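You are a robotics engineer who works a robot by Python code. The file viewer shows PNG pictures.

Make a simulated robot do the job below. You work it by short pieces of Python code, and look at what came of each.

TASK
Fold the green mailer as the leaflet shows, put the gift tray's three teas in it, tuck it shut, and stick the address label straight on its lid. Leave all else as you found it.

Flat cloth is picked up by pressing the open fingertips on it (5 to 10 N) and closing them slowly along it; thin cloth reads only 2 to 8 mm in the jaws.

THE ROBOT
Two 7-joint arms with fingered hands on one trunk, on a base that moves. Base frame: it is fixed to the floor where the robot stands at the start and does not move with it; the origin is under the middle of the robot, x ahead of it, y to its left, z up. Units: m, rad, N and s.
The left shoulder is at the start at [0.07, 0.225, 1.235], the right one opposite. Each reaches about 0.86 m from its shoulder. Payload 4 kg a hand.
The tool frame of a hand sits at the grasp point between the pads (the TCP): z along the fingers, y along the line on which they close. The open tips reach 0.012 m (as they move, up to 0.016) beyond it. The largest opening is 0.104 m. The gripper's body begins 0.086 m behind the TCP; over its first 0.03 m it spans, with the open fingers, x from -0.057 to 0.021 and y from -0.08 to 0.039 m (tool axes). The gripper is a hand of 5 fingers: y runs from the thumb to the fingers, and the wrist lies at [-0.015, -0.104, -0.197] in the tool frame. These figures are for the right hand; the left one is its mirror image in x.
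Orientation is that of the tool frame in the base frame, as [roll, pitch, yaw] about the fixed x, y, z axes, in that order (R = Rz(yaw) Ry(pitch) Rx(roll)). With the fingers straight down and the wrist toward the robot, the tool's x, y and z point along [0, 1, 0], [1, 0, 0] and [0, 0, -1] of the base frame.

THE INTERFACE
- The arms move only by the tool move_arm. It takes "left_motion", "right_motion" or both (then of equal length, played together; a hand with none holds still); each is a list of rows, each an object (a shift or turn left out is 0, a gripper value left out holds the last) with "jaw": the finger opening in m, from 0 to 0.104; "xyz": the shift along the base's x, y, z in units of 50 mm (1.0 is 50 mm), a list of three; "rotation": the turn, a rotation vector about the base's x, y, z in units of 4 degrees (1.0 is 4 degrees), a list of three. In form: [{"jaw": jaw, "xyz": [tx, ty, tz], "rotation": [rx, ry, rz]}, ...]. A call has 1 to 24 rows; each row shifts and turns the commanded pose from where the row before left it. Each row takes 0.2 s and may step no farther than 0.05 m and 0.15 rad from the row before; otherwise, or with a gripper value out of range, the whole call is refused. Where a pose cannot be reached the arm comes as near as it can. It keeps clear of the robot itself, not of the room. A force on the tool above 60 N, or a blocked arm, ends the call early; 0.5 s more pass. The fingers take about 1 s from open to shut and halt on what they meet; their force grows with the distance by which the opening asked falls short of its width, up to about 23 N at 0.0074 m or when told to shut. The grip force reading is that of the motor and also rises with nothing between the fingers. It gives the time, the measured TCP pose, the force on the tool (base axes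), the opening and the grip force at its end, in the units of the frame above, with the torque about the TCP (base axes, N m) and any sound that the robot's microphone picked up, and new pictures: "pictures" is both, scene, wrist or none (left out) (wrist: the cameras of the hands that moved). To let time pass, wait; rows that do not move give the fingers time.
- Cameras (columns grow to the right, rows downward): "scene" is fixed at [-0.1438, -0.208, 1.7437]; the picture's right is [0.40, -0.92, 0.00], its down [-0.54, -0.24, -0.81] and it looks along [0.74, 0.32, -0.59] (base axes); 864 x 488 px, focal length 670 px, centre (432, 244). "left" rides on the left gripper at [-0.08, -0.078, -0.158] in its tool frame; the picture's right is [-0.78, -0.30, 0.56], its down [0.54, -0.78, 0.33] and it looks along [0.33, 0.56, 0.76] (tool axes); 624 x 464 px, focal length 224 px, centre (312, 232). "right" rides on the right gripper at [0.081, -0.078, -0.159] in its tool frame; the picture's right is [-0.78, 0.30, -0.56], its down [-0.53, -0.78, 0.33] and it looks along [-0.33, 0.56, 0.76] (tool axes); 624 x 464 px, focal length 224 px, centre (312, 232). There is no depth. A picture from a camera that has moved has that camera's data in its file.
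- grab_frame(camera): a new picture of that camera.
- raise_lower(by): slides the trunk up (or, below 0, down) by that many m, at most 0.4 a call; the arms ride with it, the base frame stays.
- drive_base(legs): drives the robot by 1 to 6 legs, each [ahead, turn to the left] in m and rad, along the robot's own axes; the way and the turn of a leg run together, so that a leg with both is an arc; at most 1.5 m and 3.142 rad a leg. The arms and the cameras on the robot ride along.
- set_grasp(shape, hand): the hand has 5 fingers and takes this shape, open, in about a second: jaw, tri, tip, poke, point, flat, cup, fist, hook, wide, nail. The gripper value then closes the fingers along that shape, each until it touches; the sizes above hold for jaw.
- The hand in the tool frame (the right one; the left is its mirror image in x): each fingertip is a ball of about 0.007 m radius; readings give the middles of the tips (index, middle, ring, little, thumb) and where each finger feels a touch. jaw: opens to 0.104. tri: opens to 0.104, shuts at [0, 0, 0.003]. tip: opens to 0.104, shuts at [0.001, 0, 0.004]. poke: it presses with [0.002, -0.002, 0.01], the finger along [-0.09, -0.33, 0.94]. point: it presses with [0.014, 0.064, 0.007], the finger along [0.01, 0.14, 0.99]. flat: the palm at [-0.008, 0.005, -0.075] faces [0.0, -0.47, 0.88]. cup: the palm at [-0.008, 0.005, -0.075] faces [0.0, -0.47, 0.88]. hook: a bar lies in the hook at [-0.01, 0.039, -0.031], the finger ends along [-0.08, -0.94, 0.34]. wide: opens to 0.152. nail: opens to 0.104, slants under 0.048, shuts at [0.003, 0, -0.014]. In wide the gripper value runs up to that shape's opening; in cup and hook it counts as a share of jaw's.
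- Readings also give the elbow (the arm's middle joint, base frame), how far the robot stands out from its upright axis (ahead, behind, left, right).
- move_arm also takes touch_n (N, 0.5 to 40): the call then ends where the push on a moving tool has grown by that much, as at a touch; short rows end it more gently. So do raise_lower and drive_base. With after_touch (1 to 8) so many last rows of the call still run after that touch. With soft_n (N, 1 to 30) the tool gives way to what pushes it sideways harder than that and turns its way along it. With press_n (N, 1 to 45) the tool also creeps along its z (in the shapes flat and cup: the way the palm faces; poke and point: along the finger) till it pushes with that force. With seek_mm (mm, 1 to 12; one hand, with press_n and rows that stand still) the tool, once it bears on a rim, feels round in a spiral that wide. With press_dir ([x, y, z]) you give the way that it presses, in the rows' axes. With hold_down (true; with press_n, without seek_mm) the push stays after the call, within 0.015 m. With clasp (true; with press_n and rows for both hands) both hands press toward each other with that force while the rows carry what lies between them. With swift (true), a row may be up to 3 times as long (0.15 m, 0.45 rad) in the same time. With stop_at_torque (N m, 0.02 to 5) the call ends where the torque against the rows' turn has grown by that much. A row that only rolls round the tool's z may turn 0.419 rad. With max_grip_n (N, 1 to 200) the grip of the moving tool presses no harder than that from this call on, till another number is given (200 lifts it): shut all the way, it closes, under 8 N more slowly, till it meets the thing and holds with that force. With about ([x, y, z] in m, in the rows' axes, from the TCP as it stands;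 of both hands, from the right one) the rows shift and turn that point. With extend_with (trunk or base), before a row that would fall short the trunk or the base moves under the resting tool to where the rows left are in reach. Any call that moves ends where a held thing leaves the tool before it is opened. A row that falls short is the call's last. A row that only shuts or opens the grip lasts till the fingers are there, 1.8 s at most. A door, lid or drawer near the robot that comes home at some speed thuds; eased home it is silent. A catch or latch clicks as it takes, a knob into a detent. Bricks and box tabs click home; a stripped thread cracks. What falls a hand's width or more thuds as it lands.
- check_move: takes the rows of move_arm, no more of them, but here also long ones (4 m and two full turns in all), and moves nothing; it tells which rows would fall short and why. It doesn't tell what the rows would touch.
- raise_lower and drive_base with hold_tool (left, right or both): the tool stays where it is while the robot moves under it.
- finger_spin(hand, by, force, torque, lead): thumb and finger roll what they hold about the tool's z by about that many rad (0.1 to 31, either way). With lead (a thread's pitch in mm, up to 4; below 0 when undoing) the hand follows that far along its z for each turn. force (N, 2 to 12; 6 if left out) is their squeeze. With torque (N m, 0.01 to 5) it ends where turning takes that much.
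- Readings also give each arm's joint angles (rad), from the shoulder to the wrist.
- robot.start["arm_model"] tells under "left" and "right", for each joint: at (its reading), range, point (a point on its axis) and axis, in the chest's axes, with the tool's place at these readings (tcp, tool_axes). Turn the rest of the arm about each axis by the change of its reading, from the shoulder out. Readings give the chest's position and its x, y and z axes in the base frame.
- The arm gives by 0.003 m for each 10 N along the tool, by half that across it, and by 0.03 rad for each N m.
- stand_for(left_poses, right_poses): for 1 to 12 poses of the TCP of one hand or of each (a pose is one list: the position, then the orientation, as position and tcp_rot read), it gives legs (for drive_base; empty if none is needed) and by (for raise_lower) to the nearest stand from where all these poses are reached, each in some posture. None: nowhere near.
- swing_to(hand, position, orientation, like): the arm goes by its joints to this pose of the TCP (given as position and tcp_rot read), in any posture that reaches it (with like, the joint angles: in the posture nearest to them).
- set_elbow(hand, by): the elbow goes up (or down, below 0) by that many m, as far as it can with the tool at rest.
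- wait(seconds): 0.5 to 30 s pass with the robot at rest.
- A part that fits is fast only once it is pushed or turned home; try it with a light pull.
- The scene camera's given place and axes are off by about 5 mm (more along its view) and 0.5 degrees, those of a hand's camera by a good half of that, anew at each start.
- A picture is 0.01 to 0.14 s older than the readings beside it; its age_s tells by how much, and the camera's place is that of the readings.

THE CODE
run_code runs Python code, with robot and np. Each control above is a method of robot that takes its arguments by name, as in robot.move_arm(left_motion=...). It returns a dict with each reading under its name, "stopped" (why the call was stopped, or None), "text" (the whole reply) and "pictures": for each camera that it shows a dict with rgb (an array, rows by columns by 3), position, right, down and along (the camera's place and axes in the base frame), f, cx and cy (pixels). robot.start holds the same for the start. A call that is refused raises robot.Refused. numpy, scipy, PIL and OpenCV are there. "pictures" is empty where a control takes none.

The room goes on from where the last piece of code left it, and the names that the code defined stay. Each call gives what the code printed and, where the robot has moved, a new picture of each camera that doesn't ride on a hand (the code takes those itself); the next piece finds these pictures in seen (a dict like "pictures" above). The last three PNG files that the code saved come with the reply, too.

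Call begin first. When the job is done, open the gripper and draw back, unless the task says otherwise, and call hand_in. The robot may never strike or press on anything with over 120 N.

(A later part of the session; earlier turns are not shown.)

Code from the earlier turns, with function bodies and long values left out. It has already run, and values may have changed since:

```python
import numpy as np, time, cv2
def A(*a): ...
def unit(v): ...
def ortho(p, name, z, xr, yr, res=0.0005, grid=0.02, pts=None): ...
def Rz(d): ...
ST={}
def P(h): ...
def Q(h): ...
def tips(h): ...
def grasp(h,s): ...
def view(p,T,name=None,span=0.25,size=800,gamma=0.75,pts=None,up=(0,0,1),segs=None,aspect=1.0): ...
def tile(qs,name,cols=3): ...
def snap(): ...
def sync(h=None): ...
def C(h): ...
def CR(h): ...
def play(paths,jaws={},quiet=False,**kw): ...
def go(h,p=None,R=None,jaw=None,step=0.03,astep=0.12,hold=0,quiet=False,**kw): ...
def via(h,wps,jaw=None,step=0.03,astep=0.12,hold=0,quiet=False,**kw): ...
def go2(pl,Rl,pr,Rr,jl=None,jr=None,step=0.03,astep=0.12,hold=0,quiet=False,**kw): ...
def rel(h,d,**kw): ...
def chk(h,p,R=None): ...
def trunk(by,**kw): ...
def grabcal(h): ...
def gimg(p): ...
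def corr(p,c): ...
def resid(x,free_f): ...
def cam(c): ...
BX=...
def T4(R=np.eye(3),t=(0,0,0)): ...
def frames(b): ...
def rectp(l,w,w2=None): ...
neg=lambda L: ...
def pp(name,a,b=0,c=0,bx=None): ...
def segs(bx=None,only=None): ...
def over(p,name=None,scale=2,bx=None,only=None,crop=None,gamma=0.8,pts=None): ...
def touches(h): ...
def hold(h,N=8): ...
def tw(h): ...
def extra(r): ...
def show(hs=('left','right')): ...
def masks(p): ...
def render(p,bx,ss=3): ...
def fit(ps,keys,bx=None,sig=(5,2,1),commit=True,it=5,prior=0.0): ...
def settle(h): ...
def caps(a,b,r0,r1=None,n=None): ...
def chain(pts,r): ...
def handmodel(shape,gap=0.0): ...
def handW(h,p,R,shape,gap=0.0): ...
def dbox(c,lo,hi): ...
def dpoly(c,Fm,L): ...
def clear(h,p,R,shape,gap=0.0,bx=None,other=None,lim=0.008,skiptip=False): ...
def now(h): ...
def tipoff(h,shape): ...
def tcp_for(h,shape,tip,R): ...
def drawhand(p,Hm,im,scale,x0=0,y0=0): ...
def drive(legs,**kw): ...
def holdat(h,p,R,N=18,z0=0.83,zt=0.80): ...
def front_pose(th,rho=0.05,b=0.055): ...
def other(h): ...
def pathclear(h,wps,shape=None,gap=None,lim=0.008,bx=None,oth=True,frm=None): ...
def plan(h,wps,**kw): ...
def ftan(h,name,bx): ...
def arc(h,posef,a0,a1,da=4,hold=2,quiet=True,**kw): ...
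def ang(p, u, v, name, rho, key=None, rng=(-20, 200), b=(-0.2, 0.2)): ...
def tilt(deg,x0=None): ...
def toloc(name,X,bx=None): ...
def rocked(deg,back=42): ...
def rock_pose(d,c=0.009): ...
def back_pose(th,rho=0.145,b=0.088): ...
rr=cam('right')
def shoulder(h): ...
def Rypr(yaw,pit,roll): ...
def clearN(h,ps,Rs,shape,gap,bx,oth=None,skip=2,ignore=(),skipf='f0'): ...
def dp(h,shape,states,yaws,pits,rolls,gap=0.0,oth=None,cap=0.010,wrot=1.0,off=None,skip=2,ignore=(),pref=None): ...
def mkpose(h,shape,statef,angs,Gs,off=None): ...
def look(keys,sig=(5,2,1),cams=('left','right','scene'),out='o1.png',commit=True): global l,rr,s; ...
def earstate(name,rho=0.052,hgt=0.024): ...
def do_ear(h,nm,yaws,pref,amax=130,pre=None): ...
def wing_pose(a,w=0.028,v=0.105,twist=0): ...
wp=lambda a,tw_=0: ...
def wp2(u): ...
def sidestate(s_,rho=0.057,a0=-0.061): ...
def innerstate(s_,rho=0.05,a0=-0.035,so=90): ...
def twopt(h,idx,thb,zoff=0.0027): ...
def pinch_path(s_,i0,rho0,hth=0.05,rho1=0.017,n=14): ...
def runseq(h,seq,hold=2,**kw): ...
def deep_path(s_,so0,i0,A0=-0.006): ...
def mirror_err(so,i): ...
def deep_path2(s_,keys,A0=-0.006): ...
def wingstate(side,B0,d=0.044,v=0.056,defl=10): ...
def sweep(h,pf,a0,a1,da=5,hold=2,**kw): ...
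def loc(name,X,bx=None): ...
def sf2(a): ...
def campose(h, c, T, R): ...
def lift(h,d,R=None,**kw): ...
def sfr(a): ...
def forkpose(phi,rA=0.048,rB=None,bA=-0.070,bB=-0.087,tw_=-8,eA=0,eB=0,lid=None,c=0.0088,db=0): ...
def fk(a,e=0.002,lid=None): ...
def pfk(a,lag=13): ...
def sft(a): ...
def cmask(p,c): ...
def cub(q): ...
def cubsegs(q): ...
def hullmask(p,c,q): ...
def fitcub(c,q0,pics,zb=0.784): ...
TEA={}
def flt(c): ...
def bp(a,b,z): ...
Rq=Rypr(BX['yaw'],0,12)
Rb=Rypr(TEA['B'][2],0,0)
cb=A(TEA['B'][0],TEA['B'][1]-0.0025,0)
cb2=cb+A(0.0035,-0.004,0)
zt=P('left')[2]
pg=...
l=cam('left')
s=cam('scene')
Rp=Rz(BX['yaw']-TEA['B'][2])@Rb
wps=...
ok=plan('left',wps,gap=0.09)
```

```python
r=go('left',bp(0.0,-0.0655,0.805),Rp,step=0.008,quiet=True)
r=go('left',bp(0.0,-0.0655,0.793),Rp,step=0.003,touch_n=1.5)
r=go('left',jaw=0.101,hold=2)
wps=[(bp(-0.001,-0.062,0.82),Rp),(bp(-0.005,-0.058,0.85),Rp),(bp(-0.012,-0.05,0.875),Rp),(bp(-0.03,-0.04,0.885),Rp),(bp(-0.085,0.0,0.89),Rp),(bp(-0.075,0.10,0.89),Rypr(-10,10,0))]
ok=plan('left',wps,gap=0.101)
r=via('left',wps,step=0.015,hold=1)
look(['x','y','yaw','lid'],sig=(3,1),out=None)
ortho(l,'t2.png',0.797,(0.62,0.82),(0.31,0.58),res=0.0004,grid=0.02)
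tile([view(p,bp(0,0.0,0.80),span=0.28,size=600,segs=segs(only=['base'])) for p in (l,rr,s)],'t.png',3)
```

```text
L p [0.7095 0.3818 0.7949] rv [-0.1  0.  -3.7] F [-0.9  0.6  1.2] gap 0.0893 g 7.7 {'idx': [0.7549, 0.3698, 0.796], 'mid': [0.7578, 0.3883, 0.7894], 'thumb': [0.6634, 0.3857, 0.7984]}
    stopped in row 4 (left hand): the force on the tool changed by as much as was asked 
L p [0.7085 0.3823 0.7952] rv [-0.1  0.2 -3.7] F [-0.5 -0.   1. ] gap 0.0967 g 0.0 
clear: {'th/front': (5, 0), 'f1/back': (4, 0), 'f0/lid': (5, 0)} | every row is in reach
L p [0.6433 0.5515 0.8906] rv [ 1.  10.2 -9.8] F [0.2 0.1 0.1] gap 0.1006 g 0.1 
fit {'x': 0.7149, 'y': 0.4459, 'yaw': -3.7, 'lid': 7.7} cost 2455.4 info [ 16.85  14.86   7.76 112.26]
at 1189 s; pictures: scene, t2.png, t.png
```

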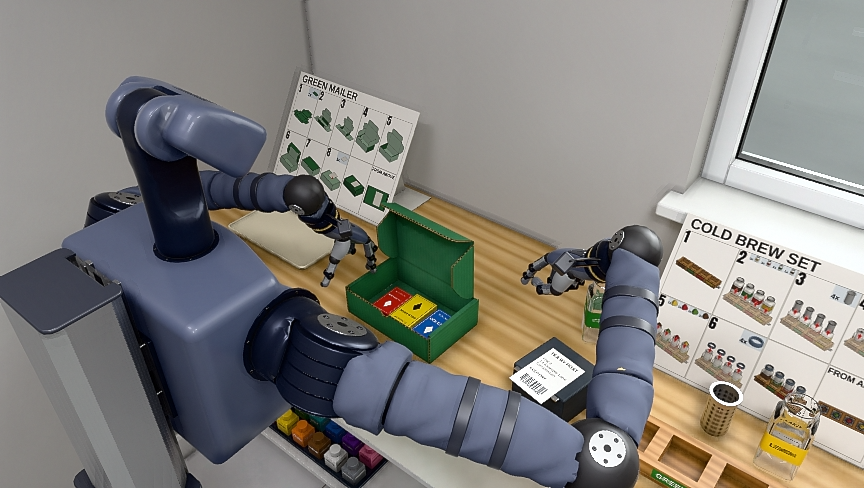

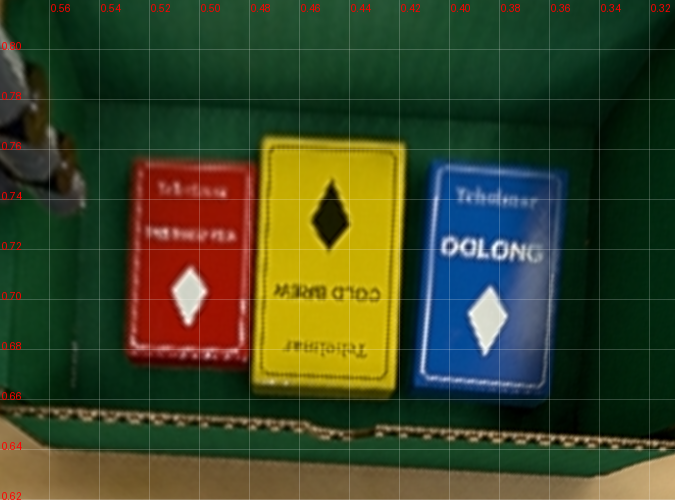

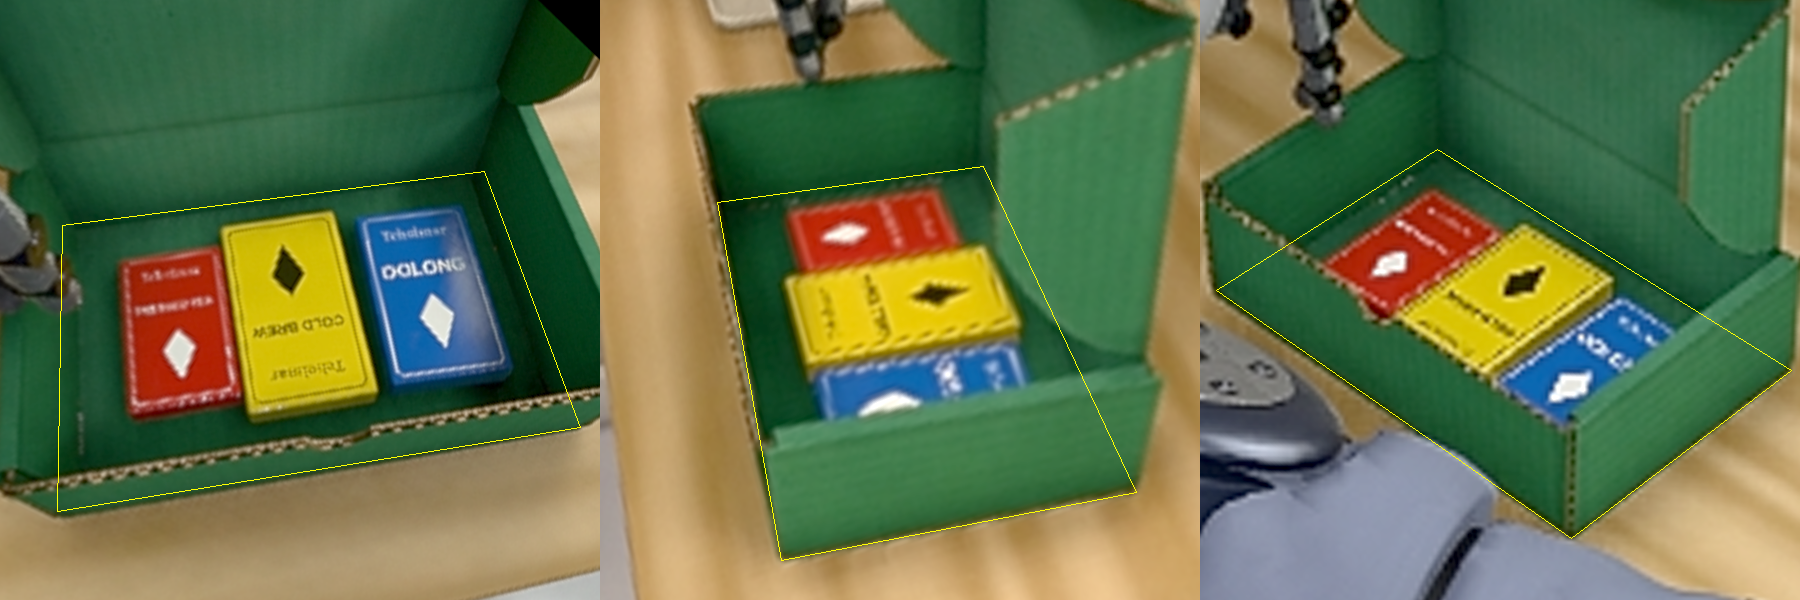

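```python
BX.update(x=0.714,y=0.446,yaw=-3.6,lid=7)
B0=dict(BX)
def cgrip(th,phi,u=0.024,rho=0.040,b=0.004,cF=0.0088,cT=0.0088,tw_=0):
    bx=dict(B0); bx['lid']=th+90-B0['back']; bx['tuck']=phi
    F=pp('lid',0.146-u,b,-cF,bx); T_=pp('tuck',rho,b,-cT,bx)
    y=unit(F-T_); D=np.linalg.norm(F-T_); x=frames(bx)['base'][:3,1]; z=np.cross(x,y); R=np.c_[x,y,z]
    return bx,(F+T_)/2-0.003*z,R,D-0.0145
for th,phi in ((14,90),(25,92),(40,92),(55,94),(62,101),(68,101)):
    bx,p,R,g=cgrip(th,phi)
    print(th,phi,np.round(p,3),round(g,4),'pit',round(np.degrees(np.arcsin(-R[0,2])),1),'tip',loc('base',pp('tuck',0.0625,0,0,bx)),flt(clear('right',p,R,'jaw',g,bx=bx,lim=0.006)),round(np.linalg.norm(p+R@A(-0.015,-0.104,-0.197)-shoulder('right')),3))
seq=[cgrip(*q) for q in ((14,90),(25,92),(40,92),(55,94),(62,101),(68,101))]
print(chk('right',[(A(0.68,0.25,1.06),Rypr(30,5,0)),(seq[0][1]+A(0,0,0.06),seq[0][2])]+[(q[1],q[2]) for q in seq]))
tb=pp('back',0.052,0.004,-0.0095)
states=[(dict(B0),tb+A(0.02,0,0)),(dict(B0),tb)]
Gs=dp('left','point',states,range(-130,-49,10),range(-60,1,10),range(-50,1,10),pref=(-80,-25,-25),skip=3,cap=0.012)
Rs_=Rypr(*Gs[-1]); ps_=tcp_for('left','point',tb,Rs_); print(ps_,ps_+Rs_@A(0.015,-0.104,-0.197),clear('left',ps_,Rs_,'point',lim=0.03,skiptip=True))
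```

```text
14 90 [0.743 0.448 0.982] 0.0443 pit 19.9 tip [-0.0191  0.      0.1945] {'f1/lid': 0, 'th/tuck': 1} 0.49
25 92 [0.719 0.45  0.97 ] 0.0438 pit 7.6 tip [-0.0405  0.      0.1719] {'f1/lid': 0, 'th/tuck': 1} 0.43
40 92 [0.69  0.452 0.947] 0.0438 pit -7.4 tip [-0.0634  0.      0.138 ] {'f1/lid': 0, 'th/tuck': 1} 0.368
55 94 [0.669 0.453 0.917] 0.0432 pit -23.6 tip [-0.0749 -0.      0.0981] {'f1/lid': 0, 'th/tuck': 1} 0.336
62 101 [0.663 0.453 0.9  ] 0.0412 pit -35.2 tip [-0.0703  0.      0.0767] {'f1/lid': 0, 'th/tuck': 1} 0.34
68 101 [0.659 0.453 0.887] 0.0412 pit -41.2 tip [-0.0704  0.      0.0613] {'f1/lid': 0, 'th/tuck': 1} 0.35
every row is in reach
dp [((-80, 0, -10), 12), ((-90, 0, -10), 0)]
[0.8132 0.5066 0.8303] [0.8622 0.6106 1.0217] {'f0/back': 2, 'th/lid': 0, 'cam/tuck': 25, 'th/wl': 23}
at 1189 s; pictures: scene
```

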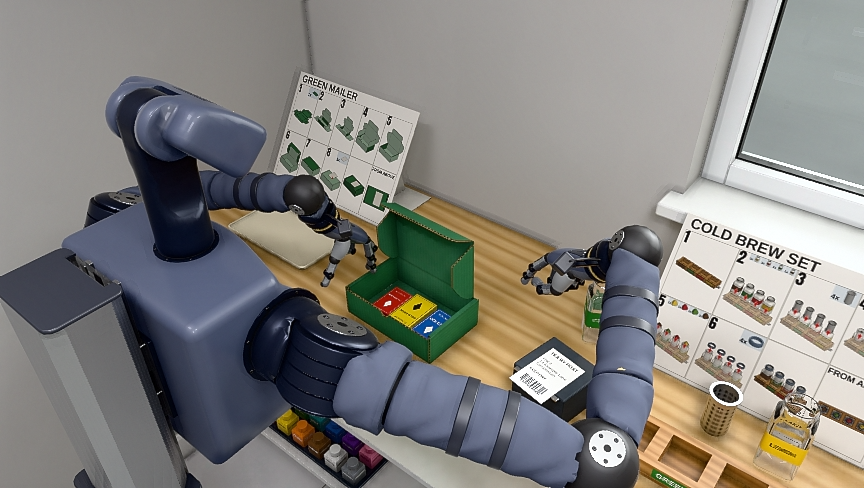

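```python
wl_=[(A(0.63,0.64,0.90),Rypr(-30,0,0)),(A(0.72,0.70,0.88),Rypr(-80,-20,-5))]
ok=plan('left',wl_,gap=0.10)
r=via('left',wl_)
r=grasp('left','point'); sync('left')
r=grasp('right','jaw'); sync('right')
bx,p,R,g=cgrip(12,90)
wr_=[(A(0.68,0.25,1.07),Rypr(30,5,0)),(p+A(-0.005,-0.05,0.085),R),(p+A(-0.003,0,0.07),R),(p+A(-0.001,0,0.045),R)]
ok=plan('right',wr_,gap=g)
if ok[1] and not ok[0]:
    r=via('right',wr_,jaw=g,hold=1)
    look(['x','y','yaw','lid','tuck','front'],sig=(3,1),commit=False)
    print(loc('tuck',tips('right')[4]),loc('lid',tips('right')[0]))
```

```text
clear: {} | every row is in reach
L p [0.7204 0.7012 0.88  ] rv [-18.  -13.  -79.5] F [-0.6 -0.5 -0.1] gap 0.1006 g 0.1 
clear: {'f1/tuck': (7, 3)} | every row is in reach
at 1194 s; pictures: scene
```

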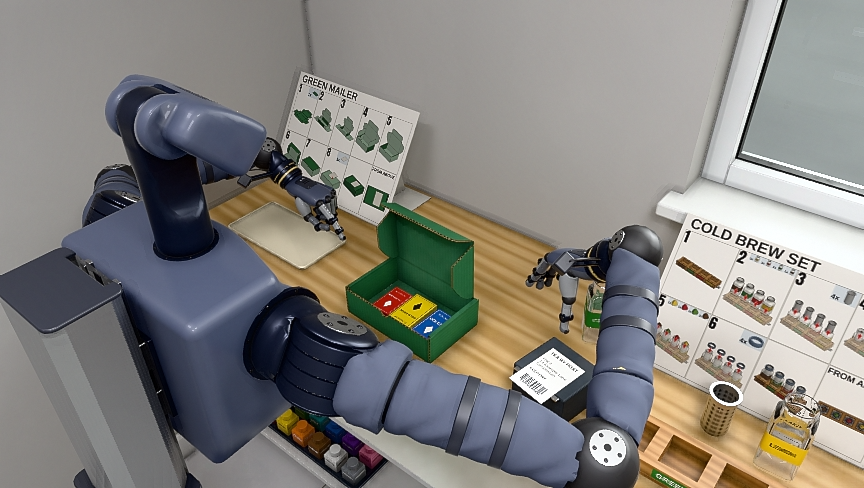

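```python
bx,p14,R14,g=cgrip(14,90); g=0.0435
TH0=R14.T@(pp('tuck',0.040,0.004,-0.0088,bx)-p14); print(TH0)
def ph1(phi):
    bx=dict(B0); bx['tuck']=phi; bx['lid']=np.interp(phi,[59,68,80,90],[7,11,15,16])
    t=pp('tuck',0.040,0.004,-0.0088,bx)
    return t-R14@TH0,R14,bx
for a in (59,70,80,90):
    p,R,bx=ph1(a); print(a,np.round(p,3),flt(clear('right',p,R,'jaw',g,bx=bx,lim=0.012)))
p,R,_=ph1(59)
wr_=[(A(0.68,0.25,1.07),Rypr(30,5,0)),(p+A(0.0,-0.05,0.065),R),(p+A(0.003,0,0.05),R),(p+A(0.003,0,0.012),R)]
ok=plan('right',wr_,gap=g)
if ok[1] and all(v[0]>4 for v in ok[0].values()):
    r=via('right',wr_,jaw=g,hold=1)
    look(['x','y','yaw','lid','tuck','front'],sig=(3,1),commit=False)
    print(loc('tuck',tips('right')[4]),loc('lid',tips('right')[0]))
```

```text
[ 0.     -0.0294  0.003 ]
59 [0.775 0.446 1.013] {'th/tuck': 1}
70 [0.757 0.447 1.002] {'f1/lid': 7, 'th/tuck': 1}
80 [0.746 0.448 0.991] {'f1/lid': 2, 'th/tuck': 1}
90 [0.743 0.448 0.982] {'f1/lid': -1, 'th/tuck': 1}
clear: {} | every row is in reach
R p [0.7765 0.4482 1.0255] rv [ 0.5 19.9 -3.6] F [1.  0.1 0.1] gap 0.0436 g 0.0 
fit {'x': 0.7147, 'y': 0.4447, 'yaw': -2.9, 'lid': 6.7, 'tuck': 58.7, 'front': 86.4} cost 486.3 info [13.81  5.37  3.59 82.42  4.21  7.98]
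[ 0.0446  0.0058 -0.0206] [ 0.1611  0.0119 -0.0253]
at 1198 s; pictures: scene, o1.png
```

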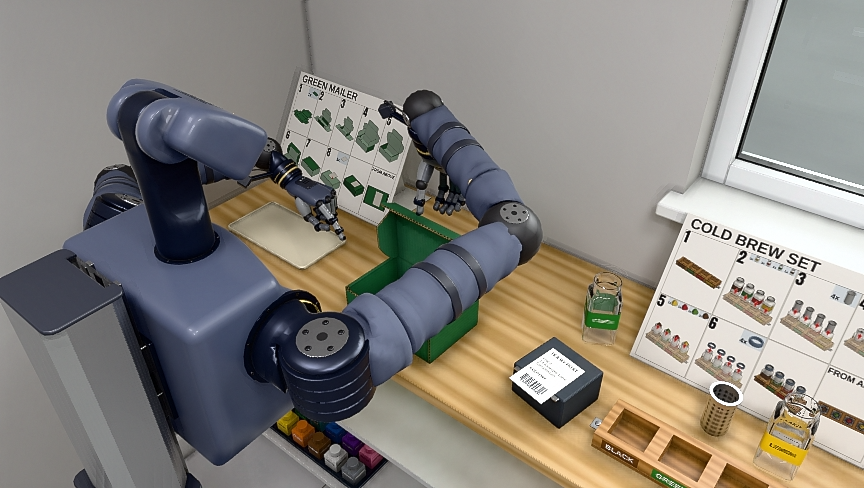

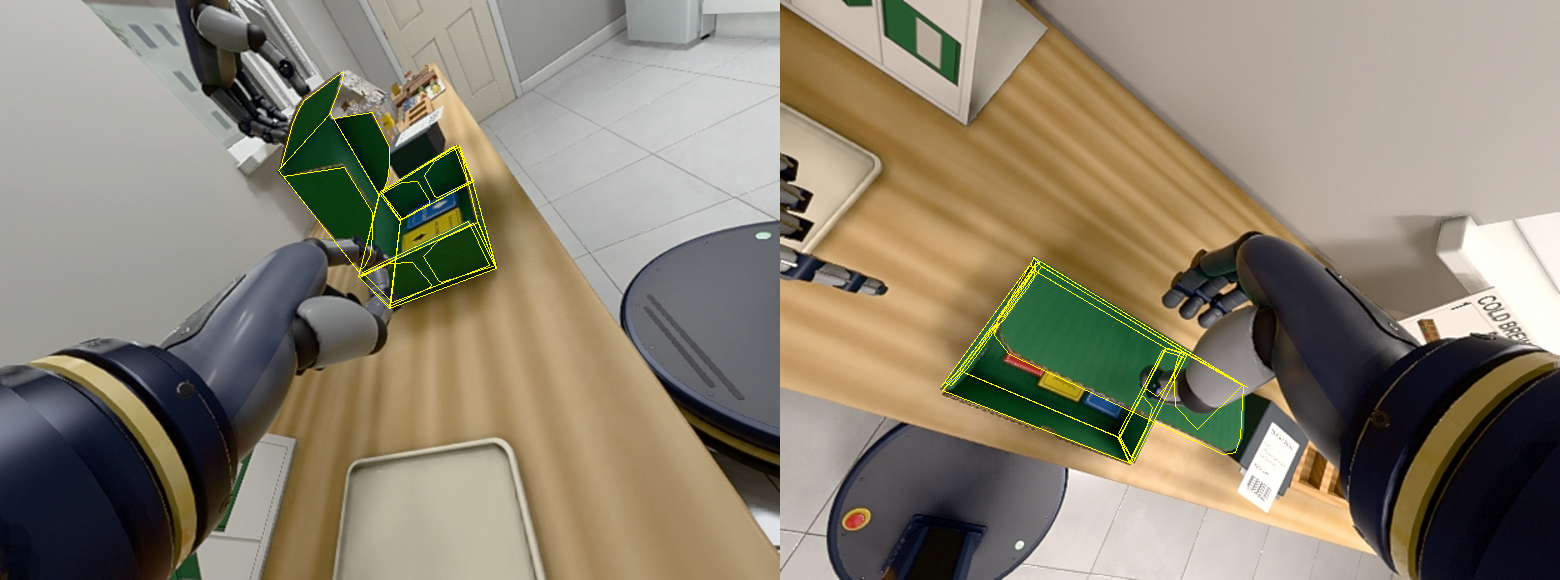

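```python
r=go('right',*ph1(59)[:2],step=0.006,quiet=True)
r=sweep('right',ph1,59,90,da=4)
pc=lambda th:(cgrip(th,91)[1],cgrip(th,91)[2],cgrip(th,91)[0])
r=sweep('right',pc,14,25,da=3)
BX.update(lid=27,tuck=86)
look(['x','y','yaw','lid','tuck'],sig=(5,2,1))
print(loc('tuck',tips('right')[4]),loc('lid',tips('right')[0]))
```

```text
R p [0.7424 0.4491 0.984 ] rv [ 0.7 20.1 -3.5] F [-1.7 -0.2  3.9] gap 0.0448 g 0.0 {'thumb': [0.7119, 0.449, 0.9853]}
R p [0.719  0.4512 0.9719] rv [ 0.6  8.6 -3.7] F [-1.2  0.5  3.3] gap 0.0423 g 0.0 {'thumb': [0.6914, 0.4529, 0.9666]}
fit {'x': 0.7147, 'y': 0.4452, 'yaw': -2.9, 'lid': 28.3, 'tuck': 83.5} cost 462.4 info [13.76  8.1   4.15 31.04  1.85]
[ 0.0373  0.0074 -0.0062] [ 0.1225  0.0117 -0.0105]
at 1202 s; pictures: scene, o1.png
```

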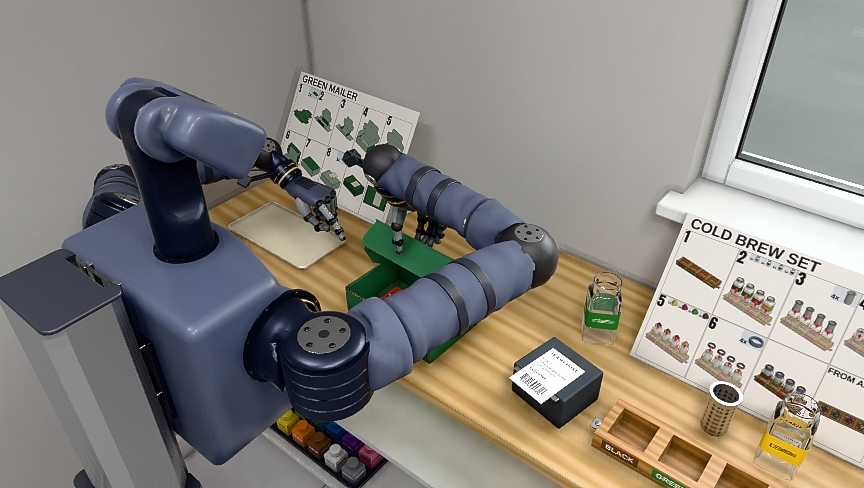

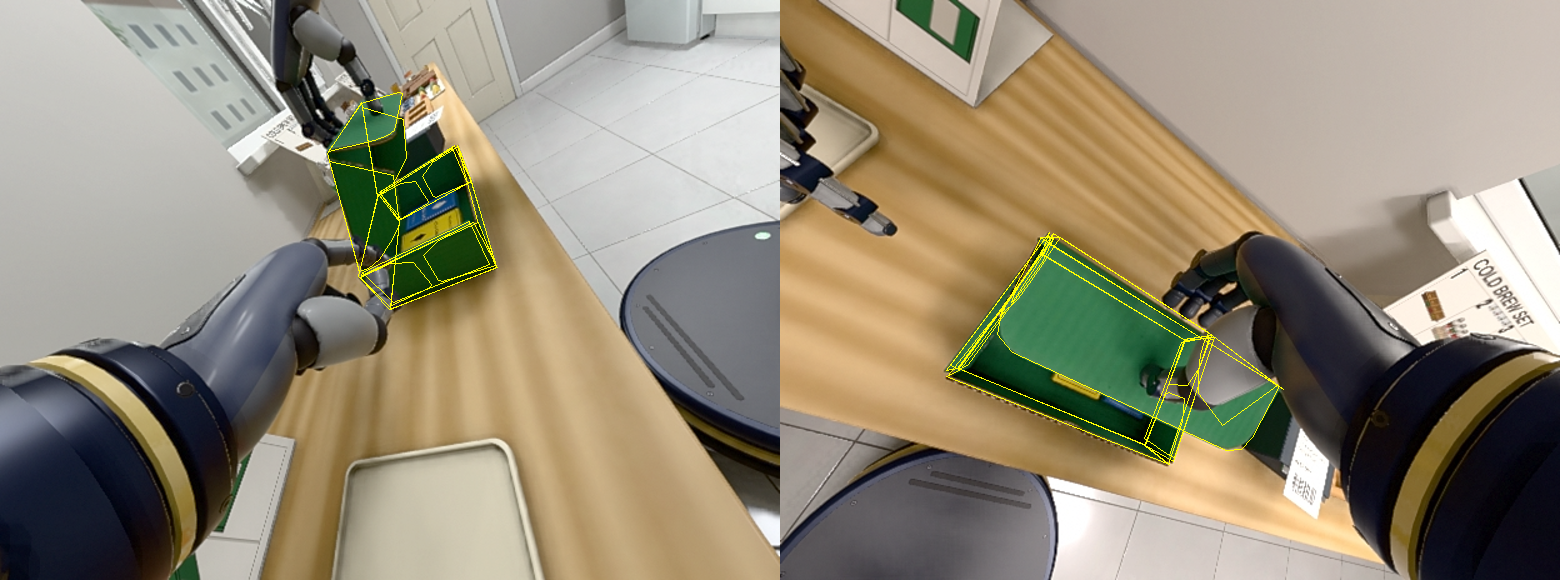

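```python
BX.update(x=0.7145,y=0.4455,yaw=-3.2)
oth=now('right')
tb=pp('back',0.052,0.006,-0.0098)
states=[(dict(BX),tb+A(0.02,0.0,0.0)),(dict(BX),tb)]
Gs=dp('left','point',states,range(-130,-49,5),range(-60,1,5),range(-50,1,5),pref=(-85,-15,-20),skip=3,cap=0.008,oth=oth)
Rs_=Rypr(*Gs[-1]); ps_=tcp_for('left','point',tb,Rs_); print(ps_,ps_+Rs_@A(0.015,-0.104,-0.197),clear('left',ps_,Rs_,'point',lim=0.03,skiptip=True,other=oth))
wl_=[(A(0.80,0.70,0.88),Rs_),(ps_+A(0.025,0.12,0.03),Rs_),(ps_+A(0.02,0,0.0),Rs_),(ps_+A(0.008,0,0),Rs_)]
ok=plan('left',wl_,shape='point')
```

```text
dp [((-85, 0, -10), 19), ((-85, 0, -15), 3)]
[0.8084 0.5096 0.8291] [0.8646 0.6189 1.0155] {'f0/back': 3, 'f0/lid': 3}
clear: {} | every row is in reach
at 1202 s; pictures: scene
```

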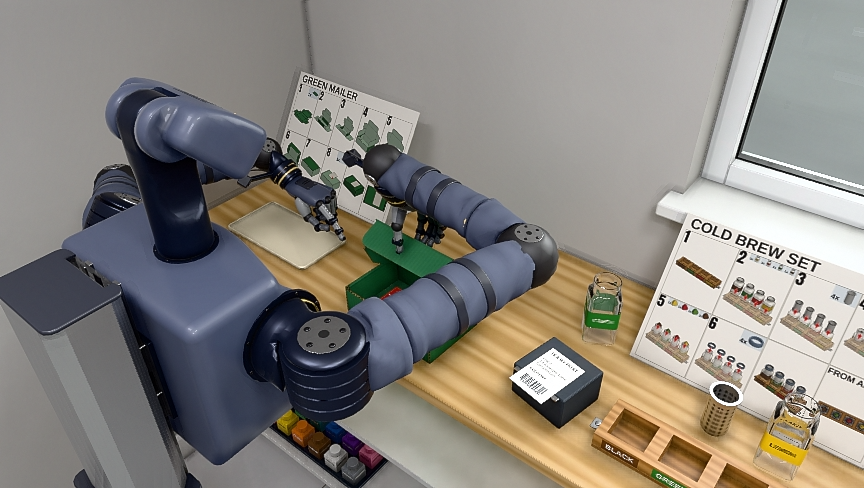

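```python
r=via('left',wl_,step=0.025,hold=1)
print(ST['left']['el'],loc('back',tips('left')[0]))
for k in range(6):
    r=go('left',C('left')+A(-0.002,0,0),Rs_,hold=1,quiet=True)
    if tw('left'): break
show()
print(loc('back',tips('left')[0]))
look(['x','y','yaw','lid','tuck'],sig=(3,1))
```

```text
L p [0.8156 0.508  0.8302] rv [-12.1  10.9 -84.5] F [-0.4 -0.  -0.1] gap 0.0001 g 0.0 
[0.5881 0.7398 1.0474] [ 0.0542  0.0035 -0.0162]
L p [0.8037 0.5097 0.8286] rv [-12.2  10.8 -84.5] F [-0.6 -0.8  0.8] gap 0.0001 g 0.0 
R p [0.7188 0.4513 0.9718] rv [ 0.7  8.6 -3.6] F [-1.3 -0.6  1.8] gap 0.0443 g 0.0 {'thumb': [0.6913, 0.4534, 0.9678]}
[ 0.0523  0.0045 -0.0043]
fit {'x': 0.7119, 'y': 0.447, 'yaw': -2.3, 'lid': 28.3, 'tuck': 86.0} cost 612.5 info [ 79.9   40.51  42.64 128.25  54.83]
at 1209 s; pictures: scene, o1.png
```

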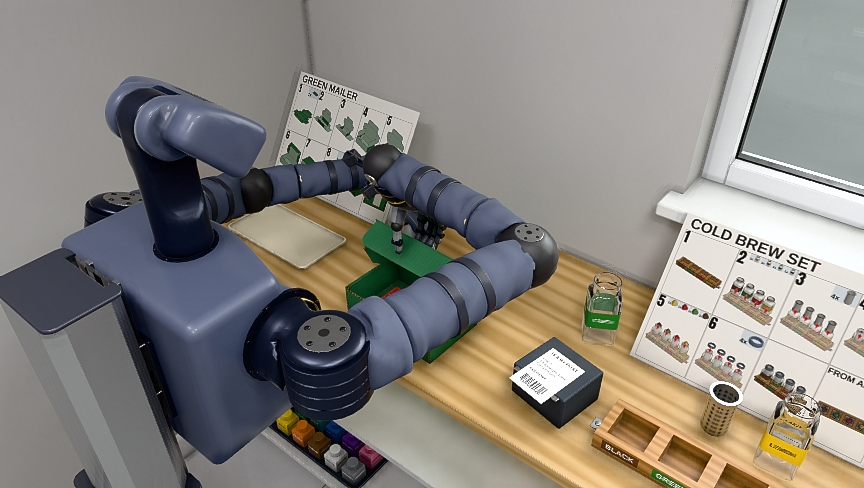

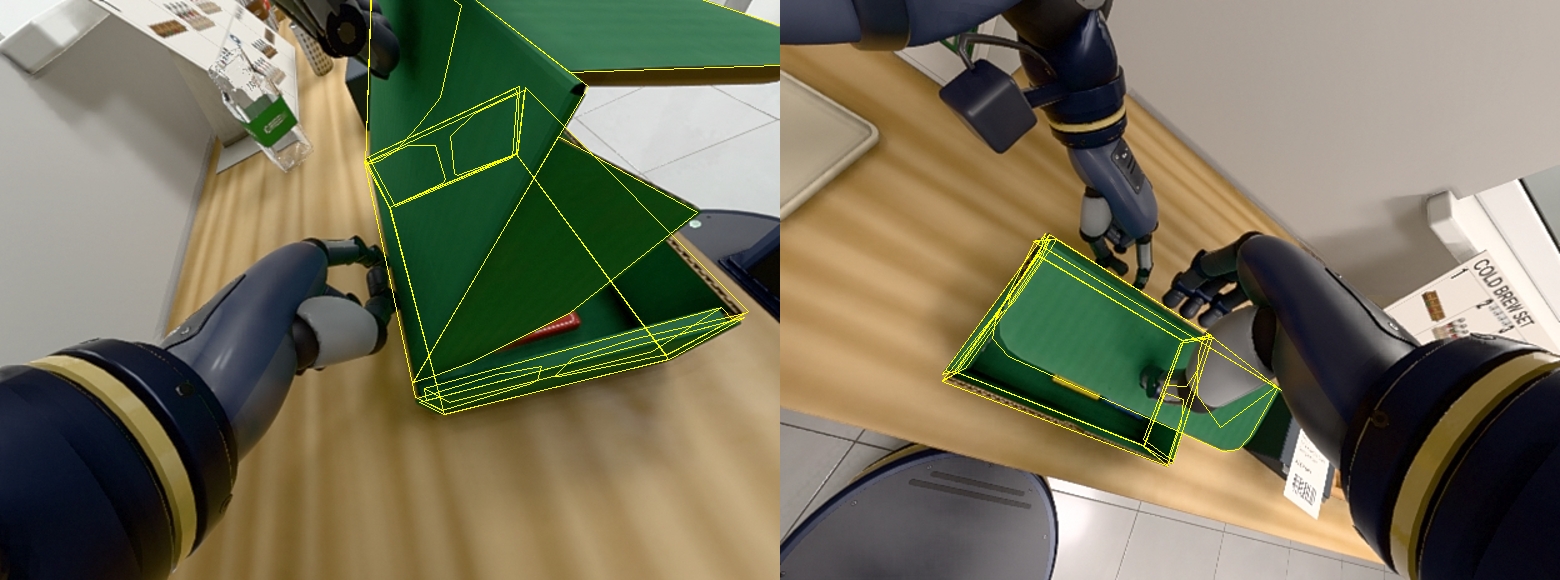

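```python
B0=dict(BX); B0.update(x=0.7132,y=0.446,yaw=-3.0)
pc=lambda th:(cgrip(th,92)[1],cgrip(th,92)[2],cgrip(th,92)[0])
r=sweep('right',pc,25,42,da=3); show('left')
r=sweep('right',pc,42,54,da=3); show('left')
BX.update(lid=56,tuck=86)
look(['x','y','yaw','lid','tuck'],sig=(5,2,1))
print(loc('tuck',tips('right')[4]),loc('lid',tips('right')[0]),loc('base',pp('tuck',0.0625)))
```

```text
R p [0.6858 0.4531 0.9459] rv [-0.2 -9.2 -3.1] F [-2.1 -0.4  2.8] gap 0.0443 g 0.0 {'thumb': [0.6624, 0.4546, 0.9336]}
L p [0.8037 0.5096 0.8286] rv [-12.2  10.8 -84.5] F [-0.6  0.7  0.4] gap 0.0001 g 0.0 
R p [0.6671 0.4545 0.9215] rv [ -0.7 -21.3  -3. ] F [-1.6  0.3  1.9] gap 0.0443 g 0.0 {'thumb': [0.6456, 0.4565, 0.9048]}
L p [0.8039 0.5098 0.8286] rv [-12.2  10.8 -84.5] F [ 0.3  0.6 -0.2] gap 0.0001 g 0.1 
fit {'x': 0.7108, 'y': 0.4467, 'yaw': -2.8, 'lid': 57.0, 'tuck': 91.0} cost 622.0 info [55.02 29.95 26.55 60.65  6.36]
[ 0.037   0.0057 -0.0097] [ 0.121   0.0113 -0.0119] [-0.0777 -0.      0.0998]
at 1212 s; pictures: scene, o1.png
```

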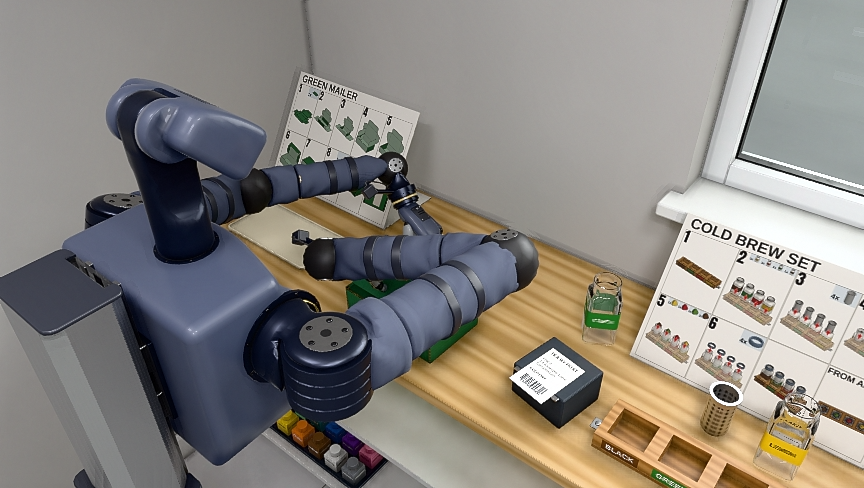

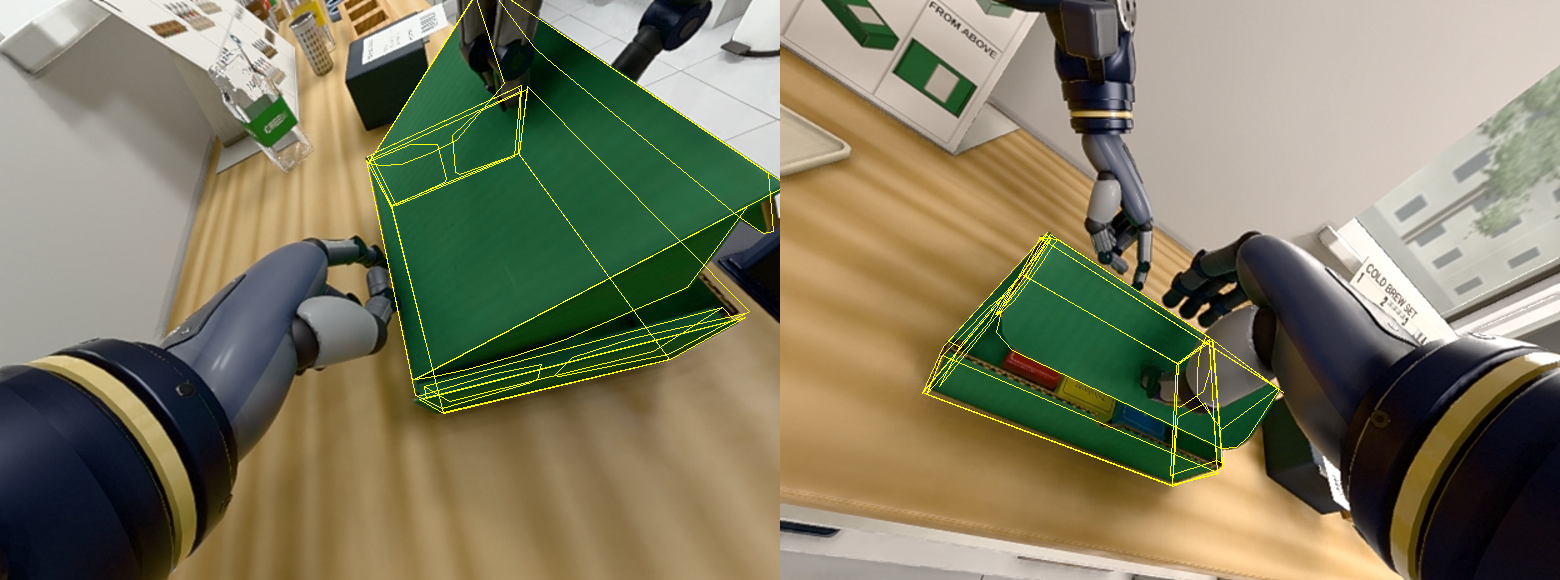

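```python
ortho(rr,'t2.png',0.8485,(0.60,0.68),(0.32,0.58),res=0.0002,grid=0.01,pts=[pp('front',0.0675,b_,0) for b_ in np.linspace(-0.11,0.11,12)])
b2=fit([rr],['x','y','yaw','lid','tuck'],sig=(2,1),commit=False)
print(pp('tuck',0.0625,0,0,b2),pp('tuck',0.0625,0,0),pp('front',0.0675,0,0,b2),pp('front',0.0675,0,0), tips('right')[4])
v1=view(rr,pp('front',0.08,-0.03,0),span=0.14,size=600,aspect=2,segs=segs(b2,only=['tuck','front']))
tile([v1],'t.png',1)
```

```text
fit {'x': 0.7138, 'y': 0.4453, 'yaw': -3.1, 'lid': 57.1, 'tuck': 86.8} cost 353.9 info [8.45 8.14 3.29 3.89 1.33]
[0.6325 0.4497 0.8833] [0.6332 0.4505 0.8808] [0.6347 0.4496 0.8483] [0.6317 0.4506 0.8483] [0.6396 0.4559 0.9073]
at 1212 s; pictures: t2.png, t.png
```

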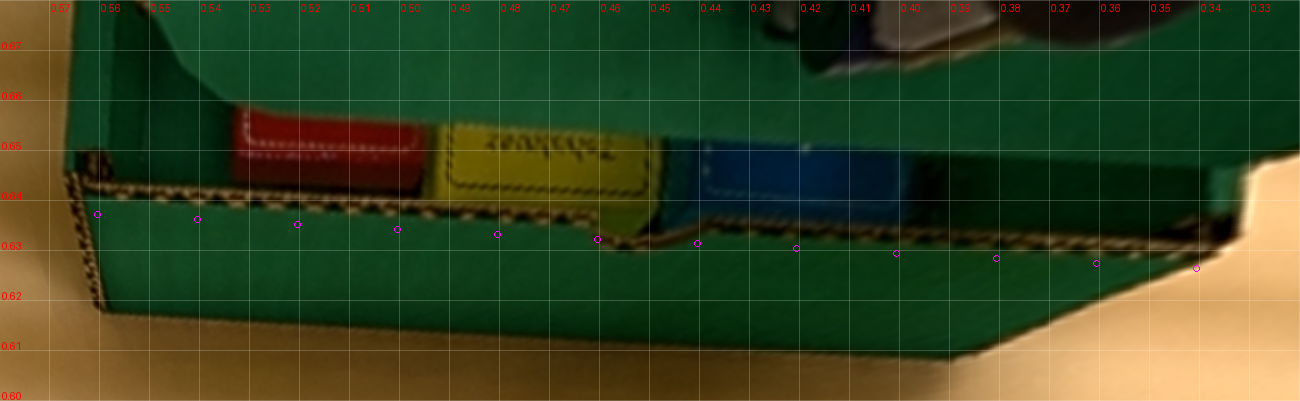

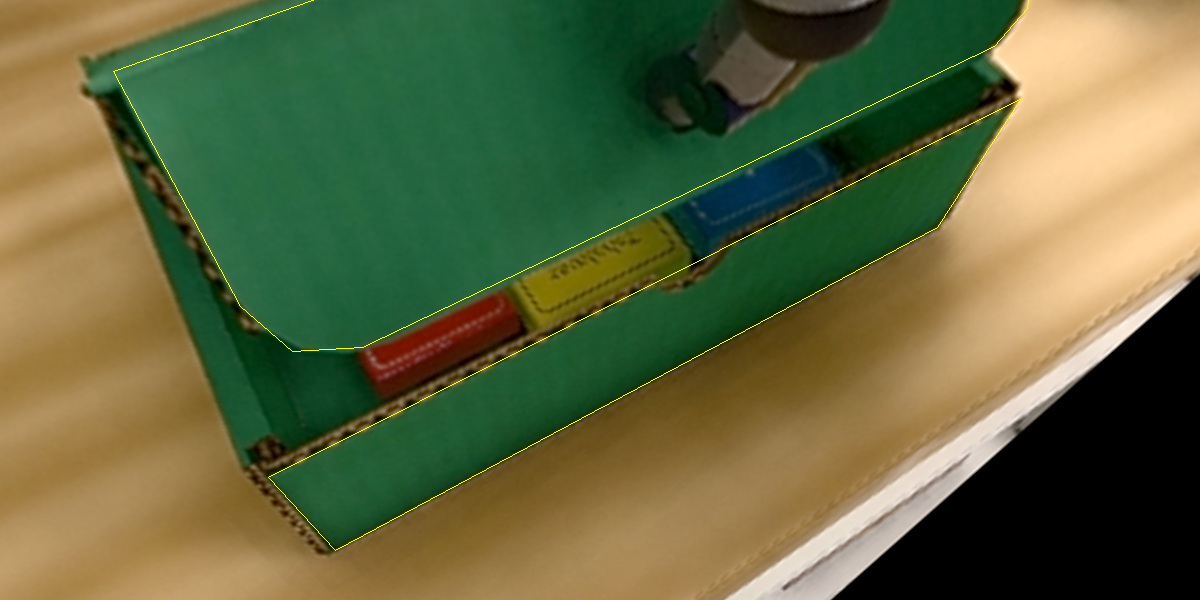

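```python
BX.update(b2); BX.update(front=87.3); B0=dict(BX); B0.update(x=0.7135,y=0.4456)
def cg2(th,phi,rho=0.040,b=0.004):
    bx,p,R,g_=cgrip(th,phi,u=0.024+0.0035*(phi-92)/14,rho=rho,b=b)
    t=pp('tuck',rho,b,-0.0088,bx)
    return t-R@TH0,R,bx
pc=lambda t:cg2(54+7*t,92+13*t)
print(C('right'),pc(0)[0])
r=sweep('right',pc,0,1,da=0.125); show('left')
BX.update(lid=63,tuck=99)
look(None)
b2=fit([rr],['x','y','yaw','lid','tuck'],sig=(3,2,1),commit=False)
print('tip',pp('tuck',0.0625,0,0,b2),'wall',pp('front',0.0675,0,0,b2), loc('tuck',tips('right')[4],b2),loc('lid',tips('right')[0],b2))
v1=view(rr,pp('front',0.08,-0.03,0),span=0.14,size=600,aspect=2,segs=segs(b2,only=['tuck','front']))
tile([v1],'t.png',1)
```

```text
[0.6686 0.4523 0.92  ] [0.6692 0.452  0.9201]
R p [0.665  0.4545 0.9025] rv [ -0.5 -33.8  -2.9] F [-3.6  0.7  3.5] gap 0.0444 g 0.1 {'thumb': [0.6481, 0.4556, 0.8814]}
L p [0.8047 0.5094 0.8301] rv [-12.4  10.7 -84.2] F [ 1.9 -0.5  0.6] gap 0.096 g 0.1 {'idx': [0.7932, 0.4466, 0.8336]}
fit {'x': 0.72, 'y': 0.4445, 'yaw': -3.4, 'lid': 65.1, 'tuck': 93.3} cost 70.4 info [ 6.34  8.81  2.9  44.93  0.91]
tip [0.6417 0.4492 0.8577] wall [0.6424 0.4491 0.8484] [ 0.04    0.0065 -0.0109] [ 0.1245  0.0126 -0.0111]
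at 1214 s; pictures: scene, o1.png, t.png
```

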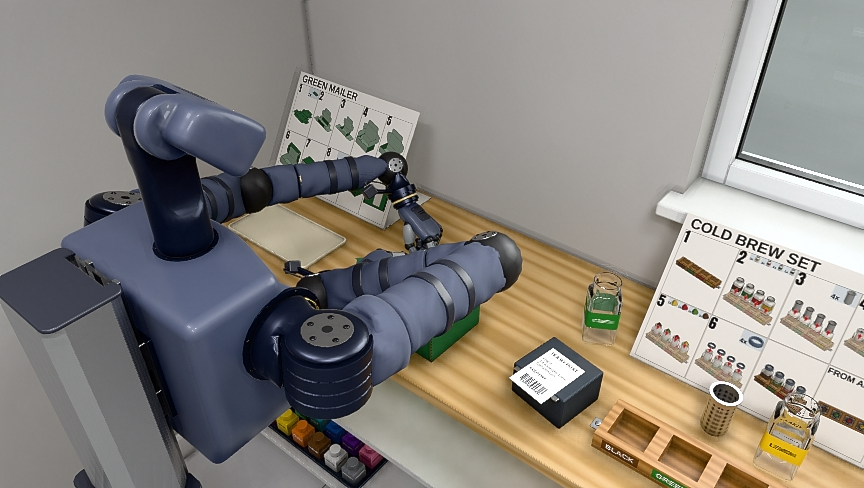

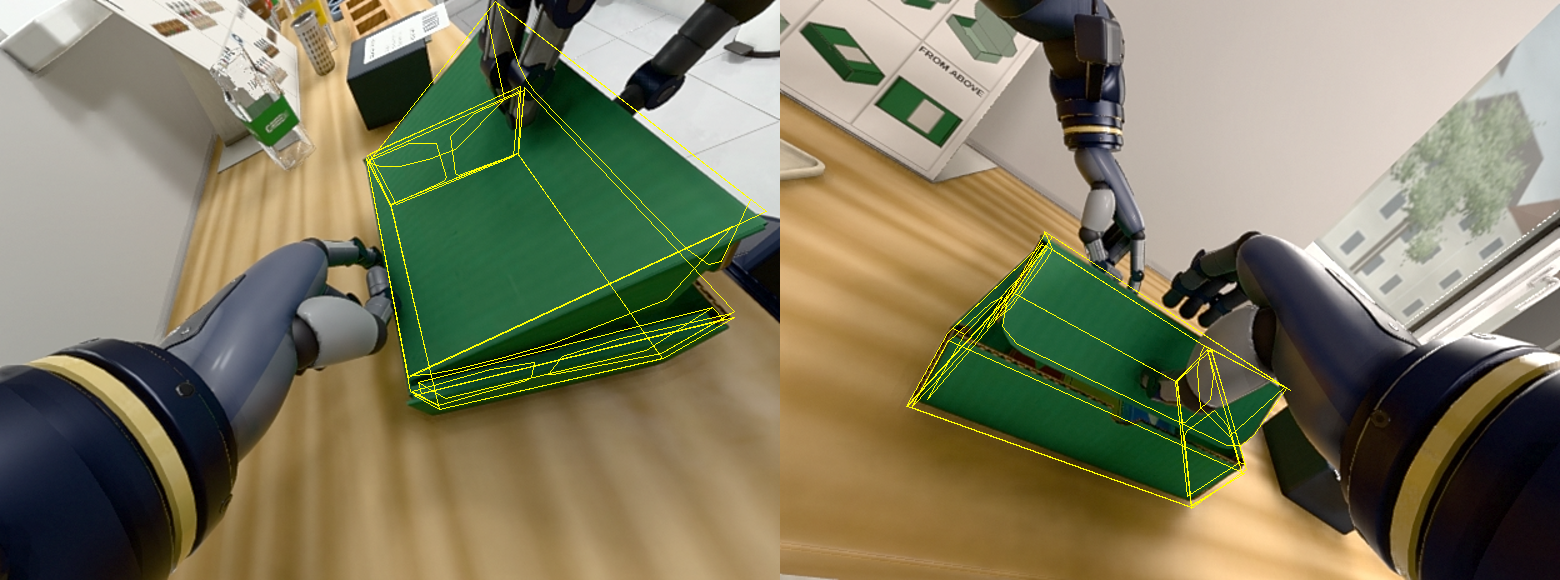

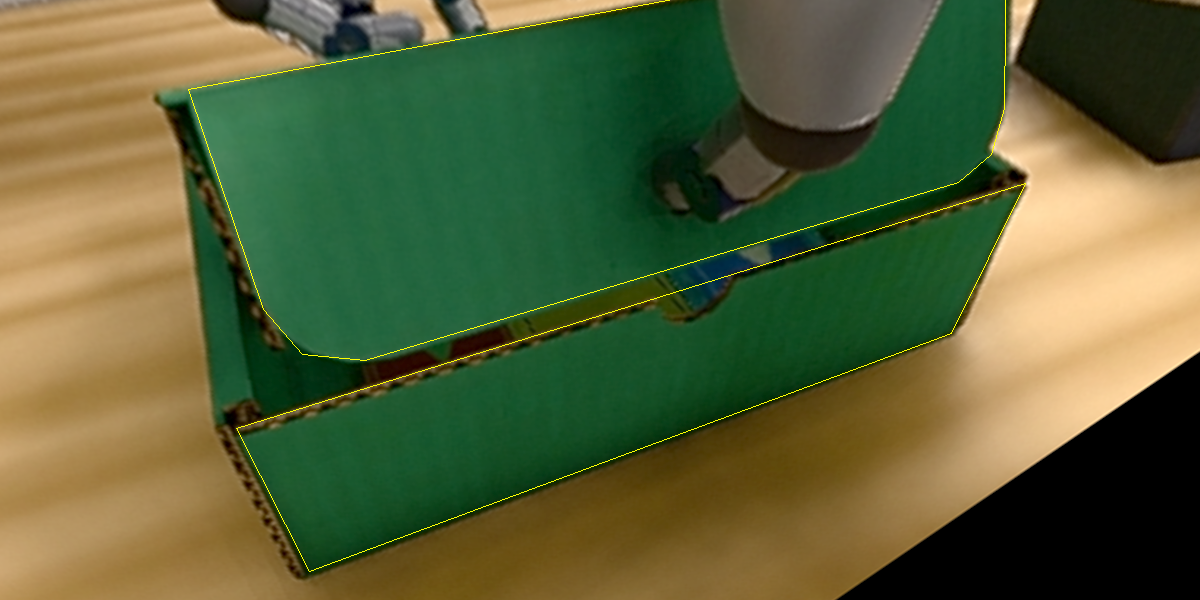

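```python
pc=lambda t:cg2(61,105+5*t)
r=sweep('right',pc,0,1,da=0.34); show('left')
B0['x']+=0.0005
pc=lambda th:cg2(th,110)
for th in (63,65):
    r=go('right',*pc(th)[:2],step=0.003,hold=2); show('left')
BX.update(x=0.716,lid=69,tuck=99)
look(None)
b2=fit([rr],['y','yaw','lid','tuck'],sig=(3,2,1),commit=False)
print('tip',pp('tuck',0.0625,0,0,b2),'wall',pp('front',0.0675,0,0,b2), loc('tuck',tips('right')[4],b2),loc('lid',tips('right')[0],b2))
v1=view(rr,pp('front',0.08,-0.03,0),span=0.14,size=600,aspect=2)
tile([v1],'t.png',1)
```

```text
R p [0.6678 0.4535 0.9022] rv [ -0.8 -35.7  -3.2] F [-3.3 -0.1  1.8] gap 0.0444 g 0.1 {'thumb': [0.6512, 0.4537, 0.8801]}
L p [0.805  0.5096 0.8301] rv [-12.2  10.7 -84.2] F [3.3 0.5 1.9] gap 0.0 g 0.0 {'idx': [0.7931, 0.4445, 0.8333]}
R p [0.6671 0.4518 0.8974] rv [ -0.9 -37.8  -2.9] F [-3.8 -0.2  1.5] gap 0.0443 g 0.0 {'thumb': [0.6517, 0.454, 0.8752]}
L p [0.806  0.5106 0.8289] rv [-12.2  10.7 -84.1] F [ 3.4 -1.2  0.5] gap 0.0963 g 0.0 {'idx': [0.7925, 0.4459, 0.832]}
R p [0.666  0.4528 0.8944] rv [ -0.8 -39.8  -2.7] F [-3.9  0.8  1.2] gap 0.0438 g 0.1 {'thumb': [0.6518, 0.4544, 0.8721]}
L p [0.8059 0.5107 0.8289] rv [-12.2  10.7 -84.2] F [ 2.9  0.5 -0.5] gap 0.0963 g 0.1 {'idx': [0.7934, 0.4479, 0.8329]}
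fit {'y': 0.4451, 'yaw': -2.9, 'lid': 67.7, 'tuck': 103.5} cost 191.2 info [ 9.66  4.89 51.8   0.61]
tip [0.6482 0.4485 0.8477] wall [0.6384 0.449  0.8484] [ 0.0381  0.0049 -0.0075] [ 0.1182  0.011  -0.0132]
at 1217 s; pictures: scene, o1.png, t.png
```

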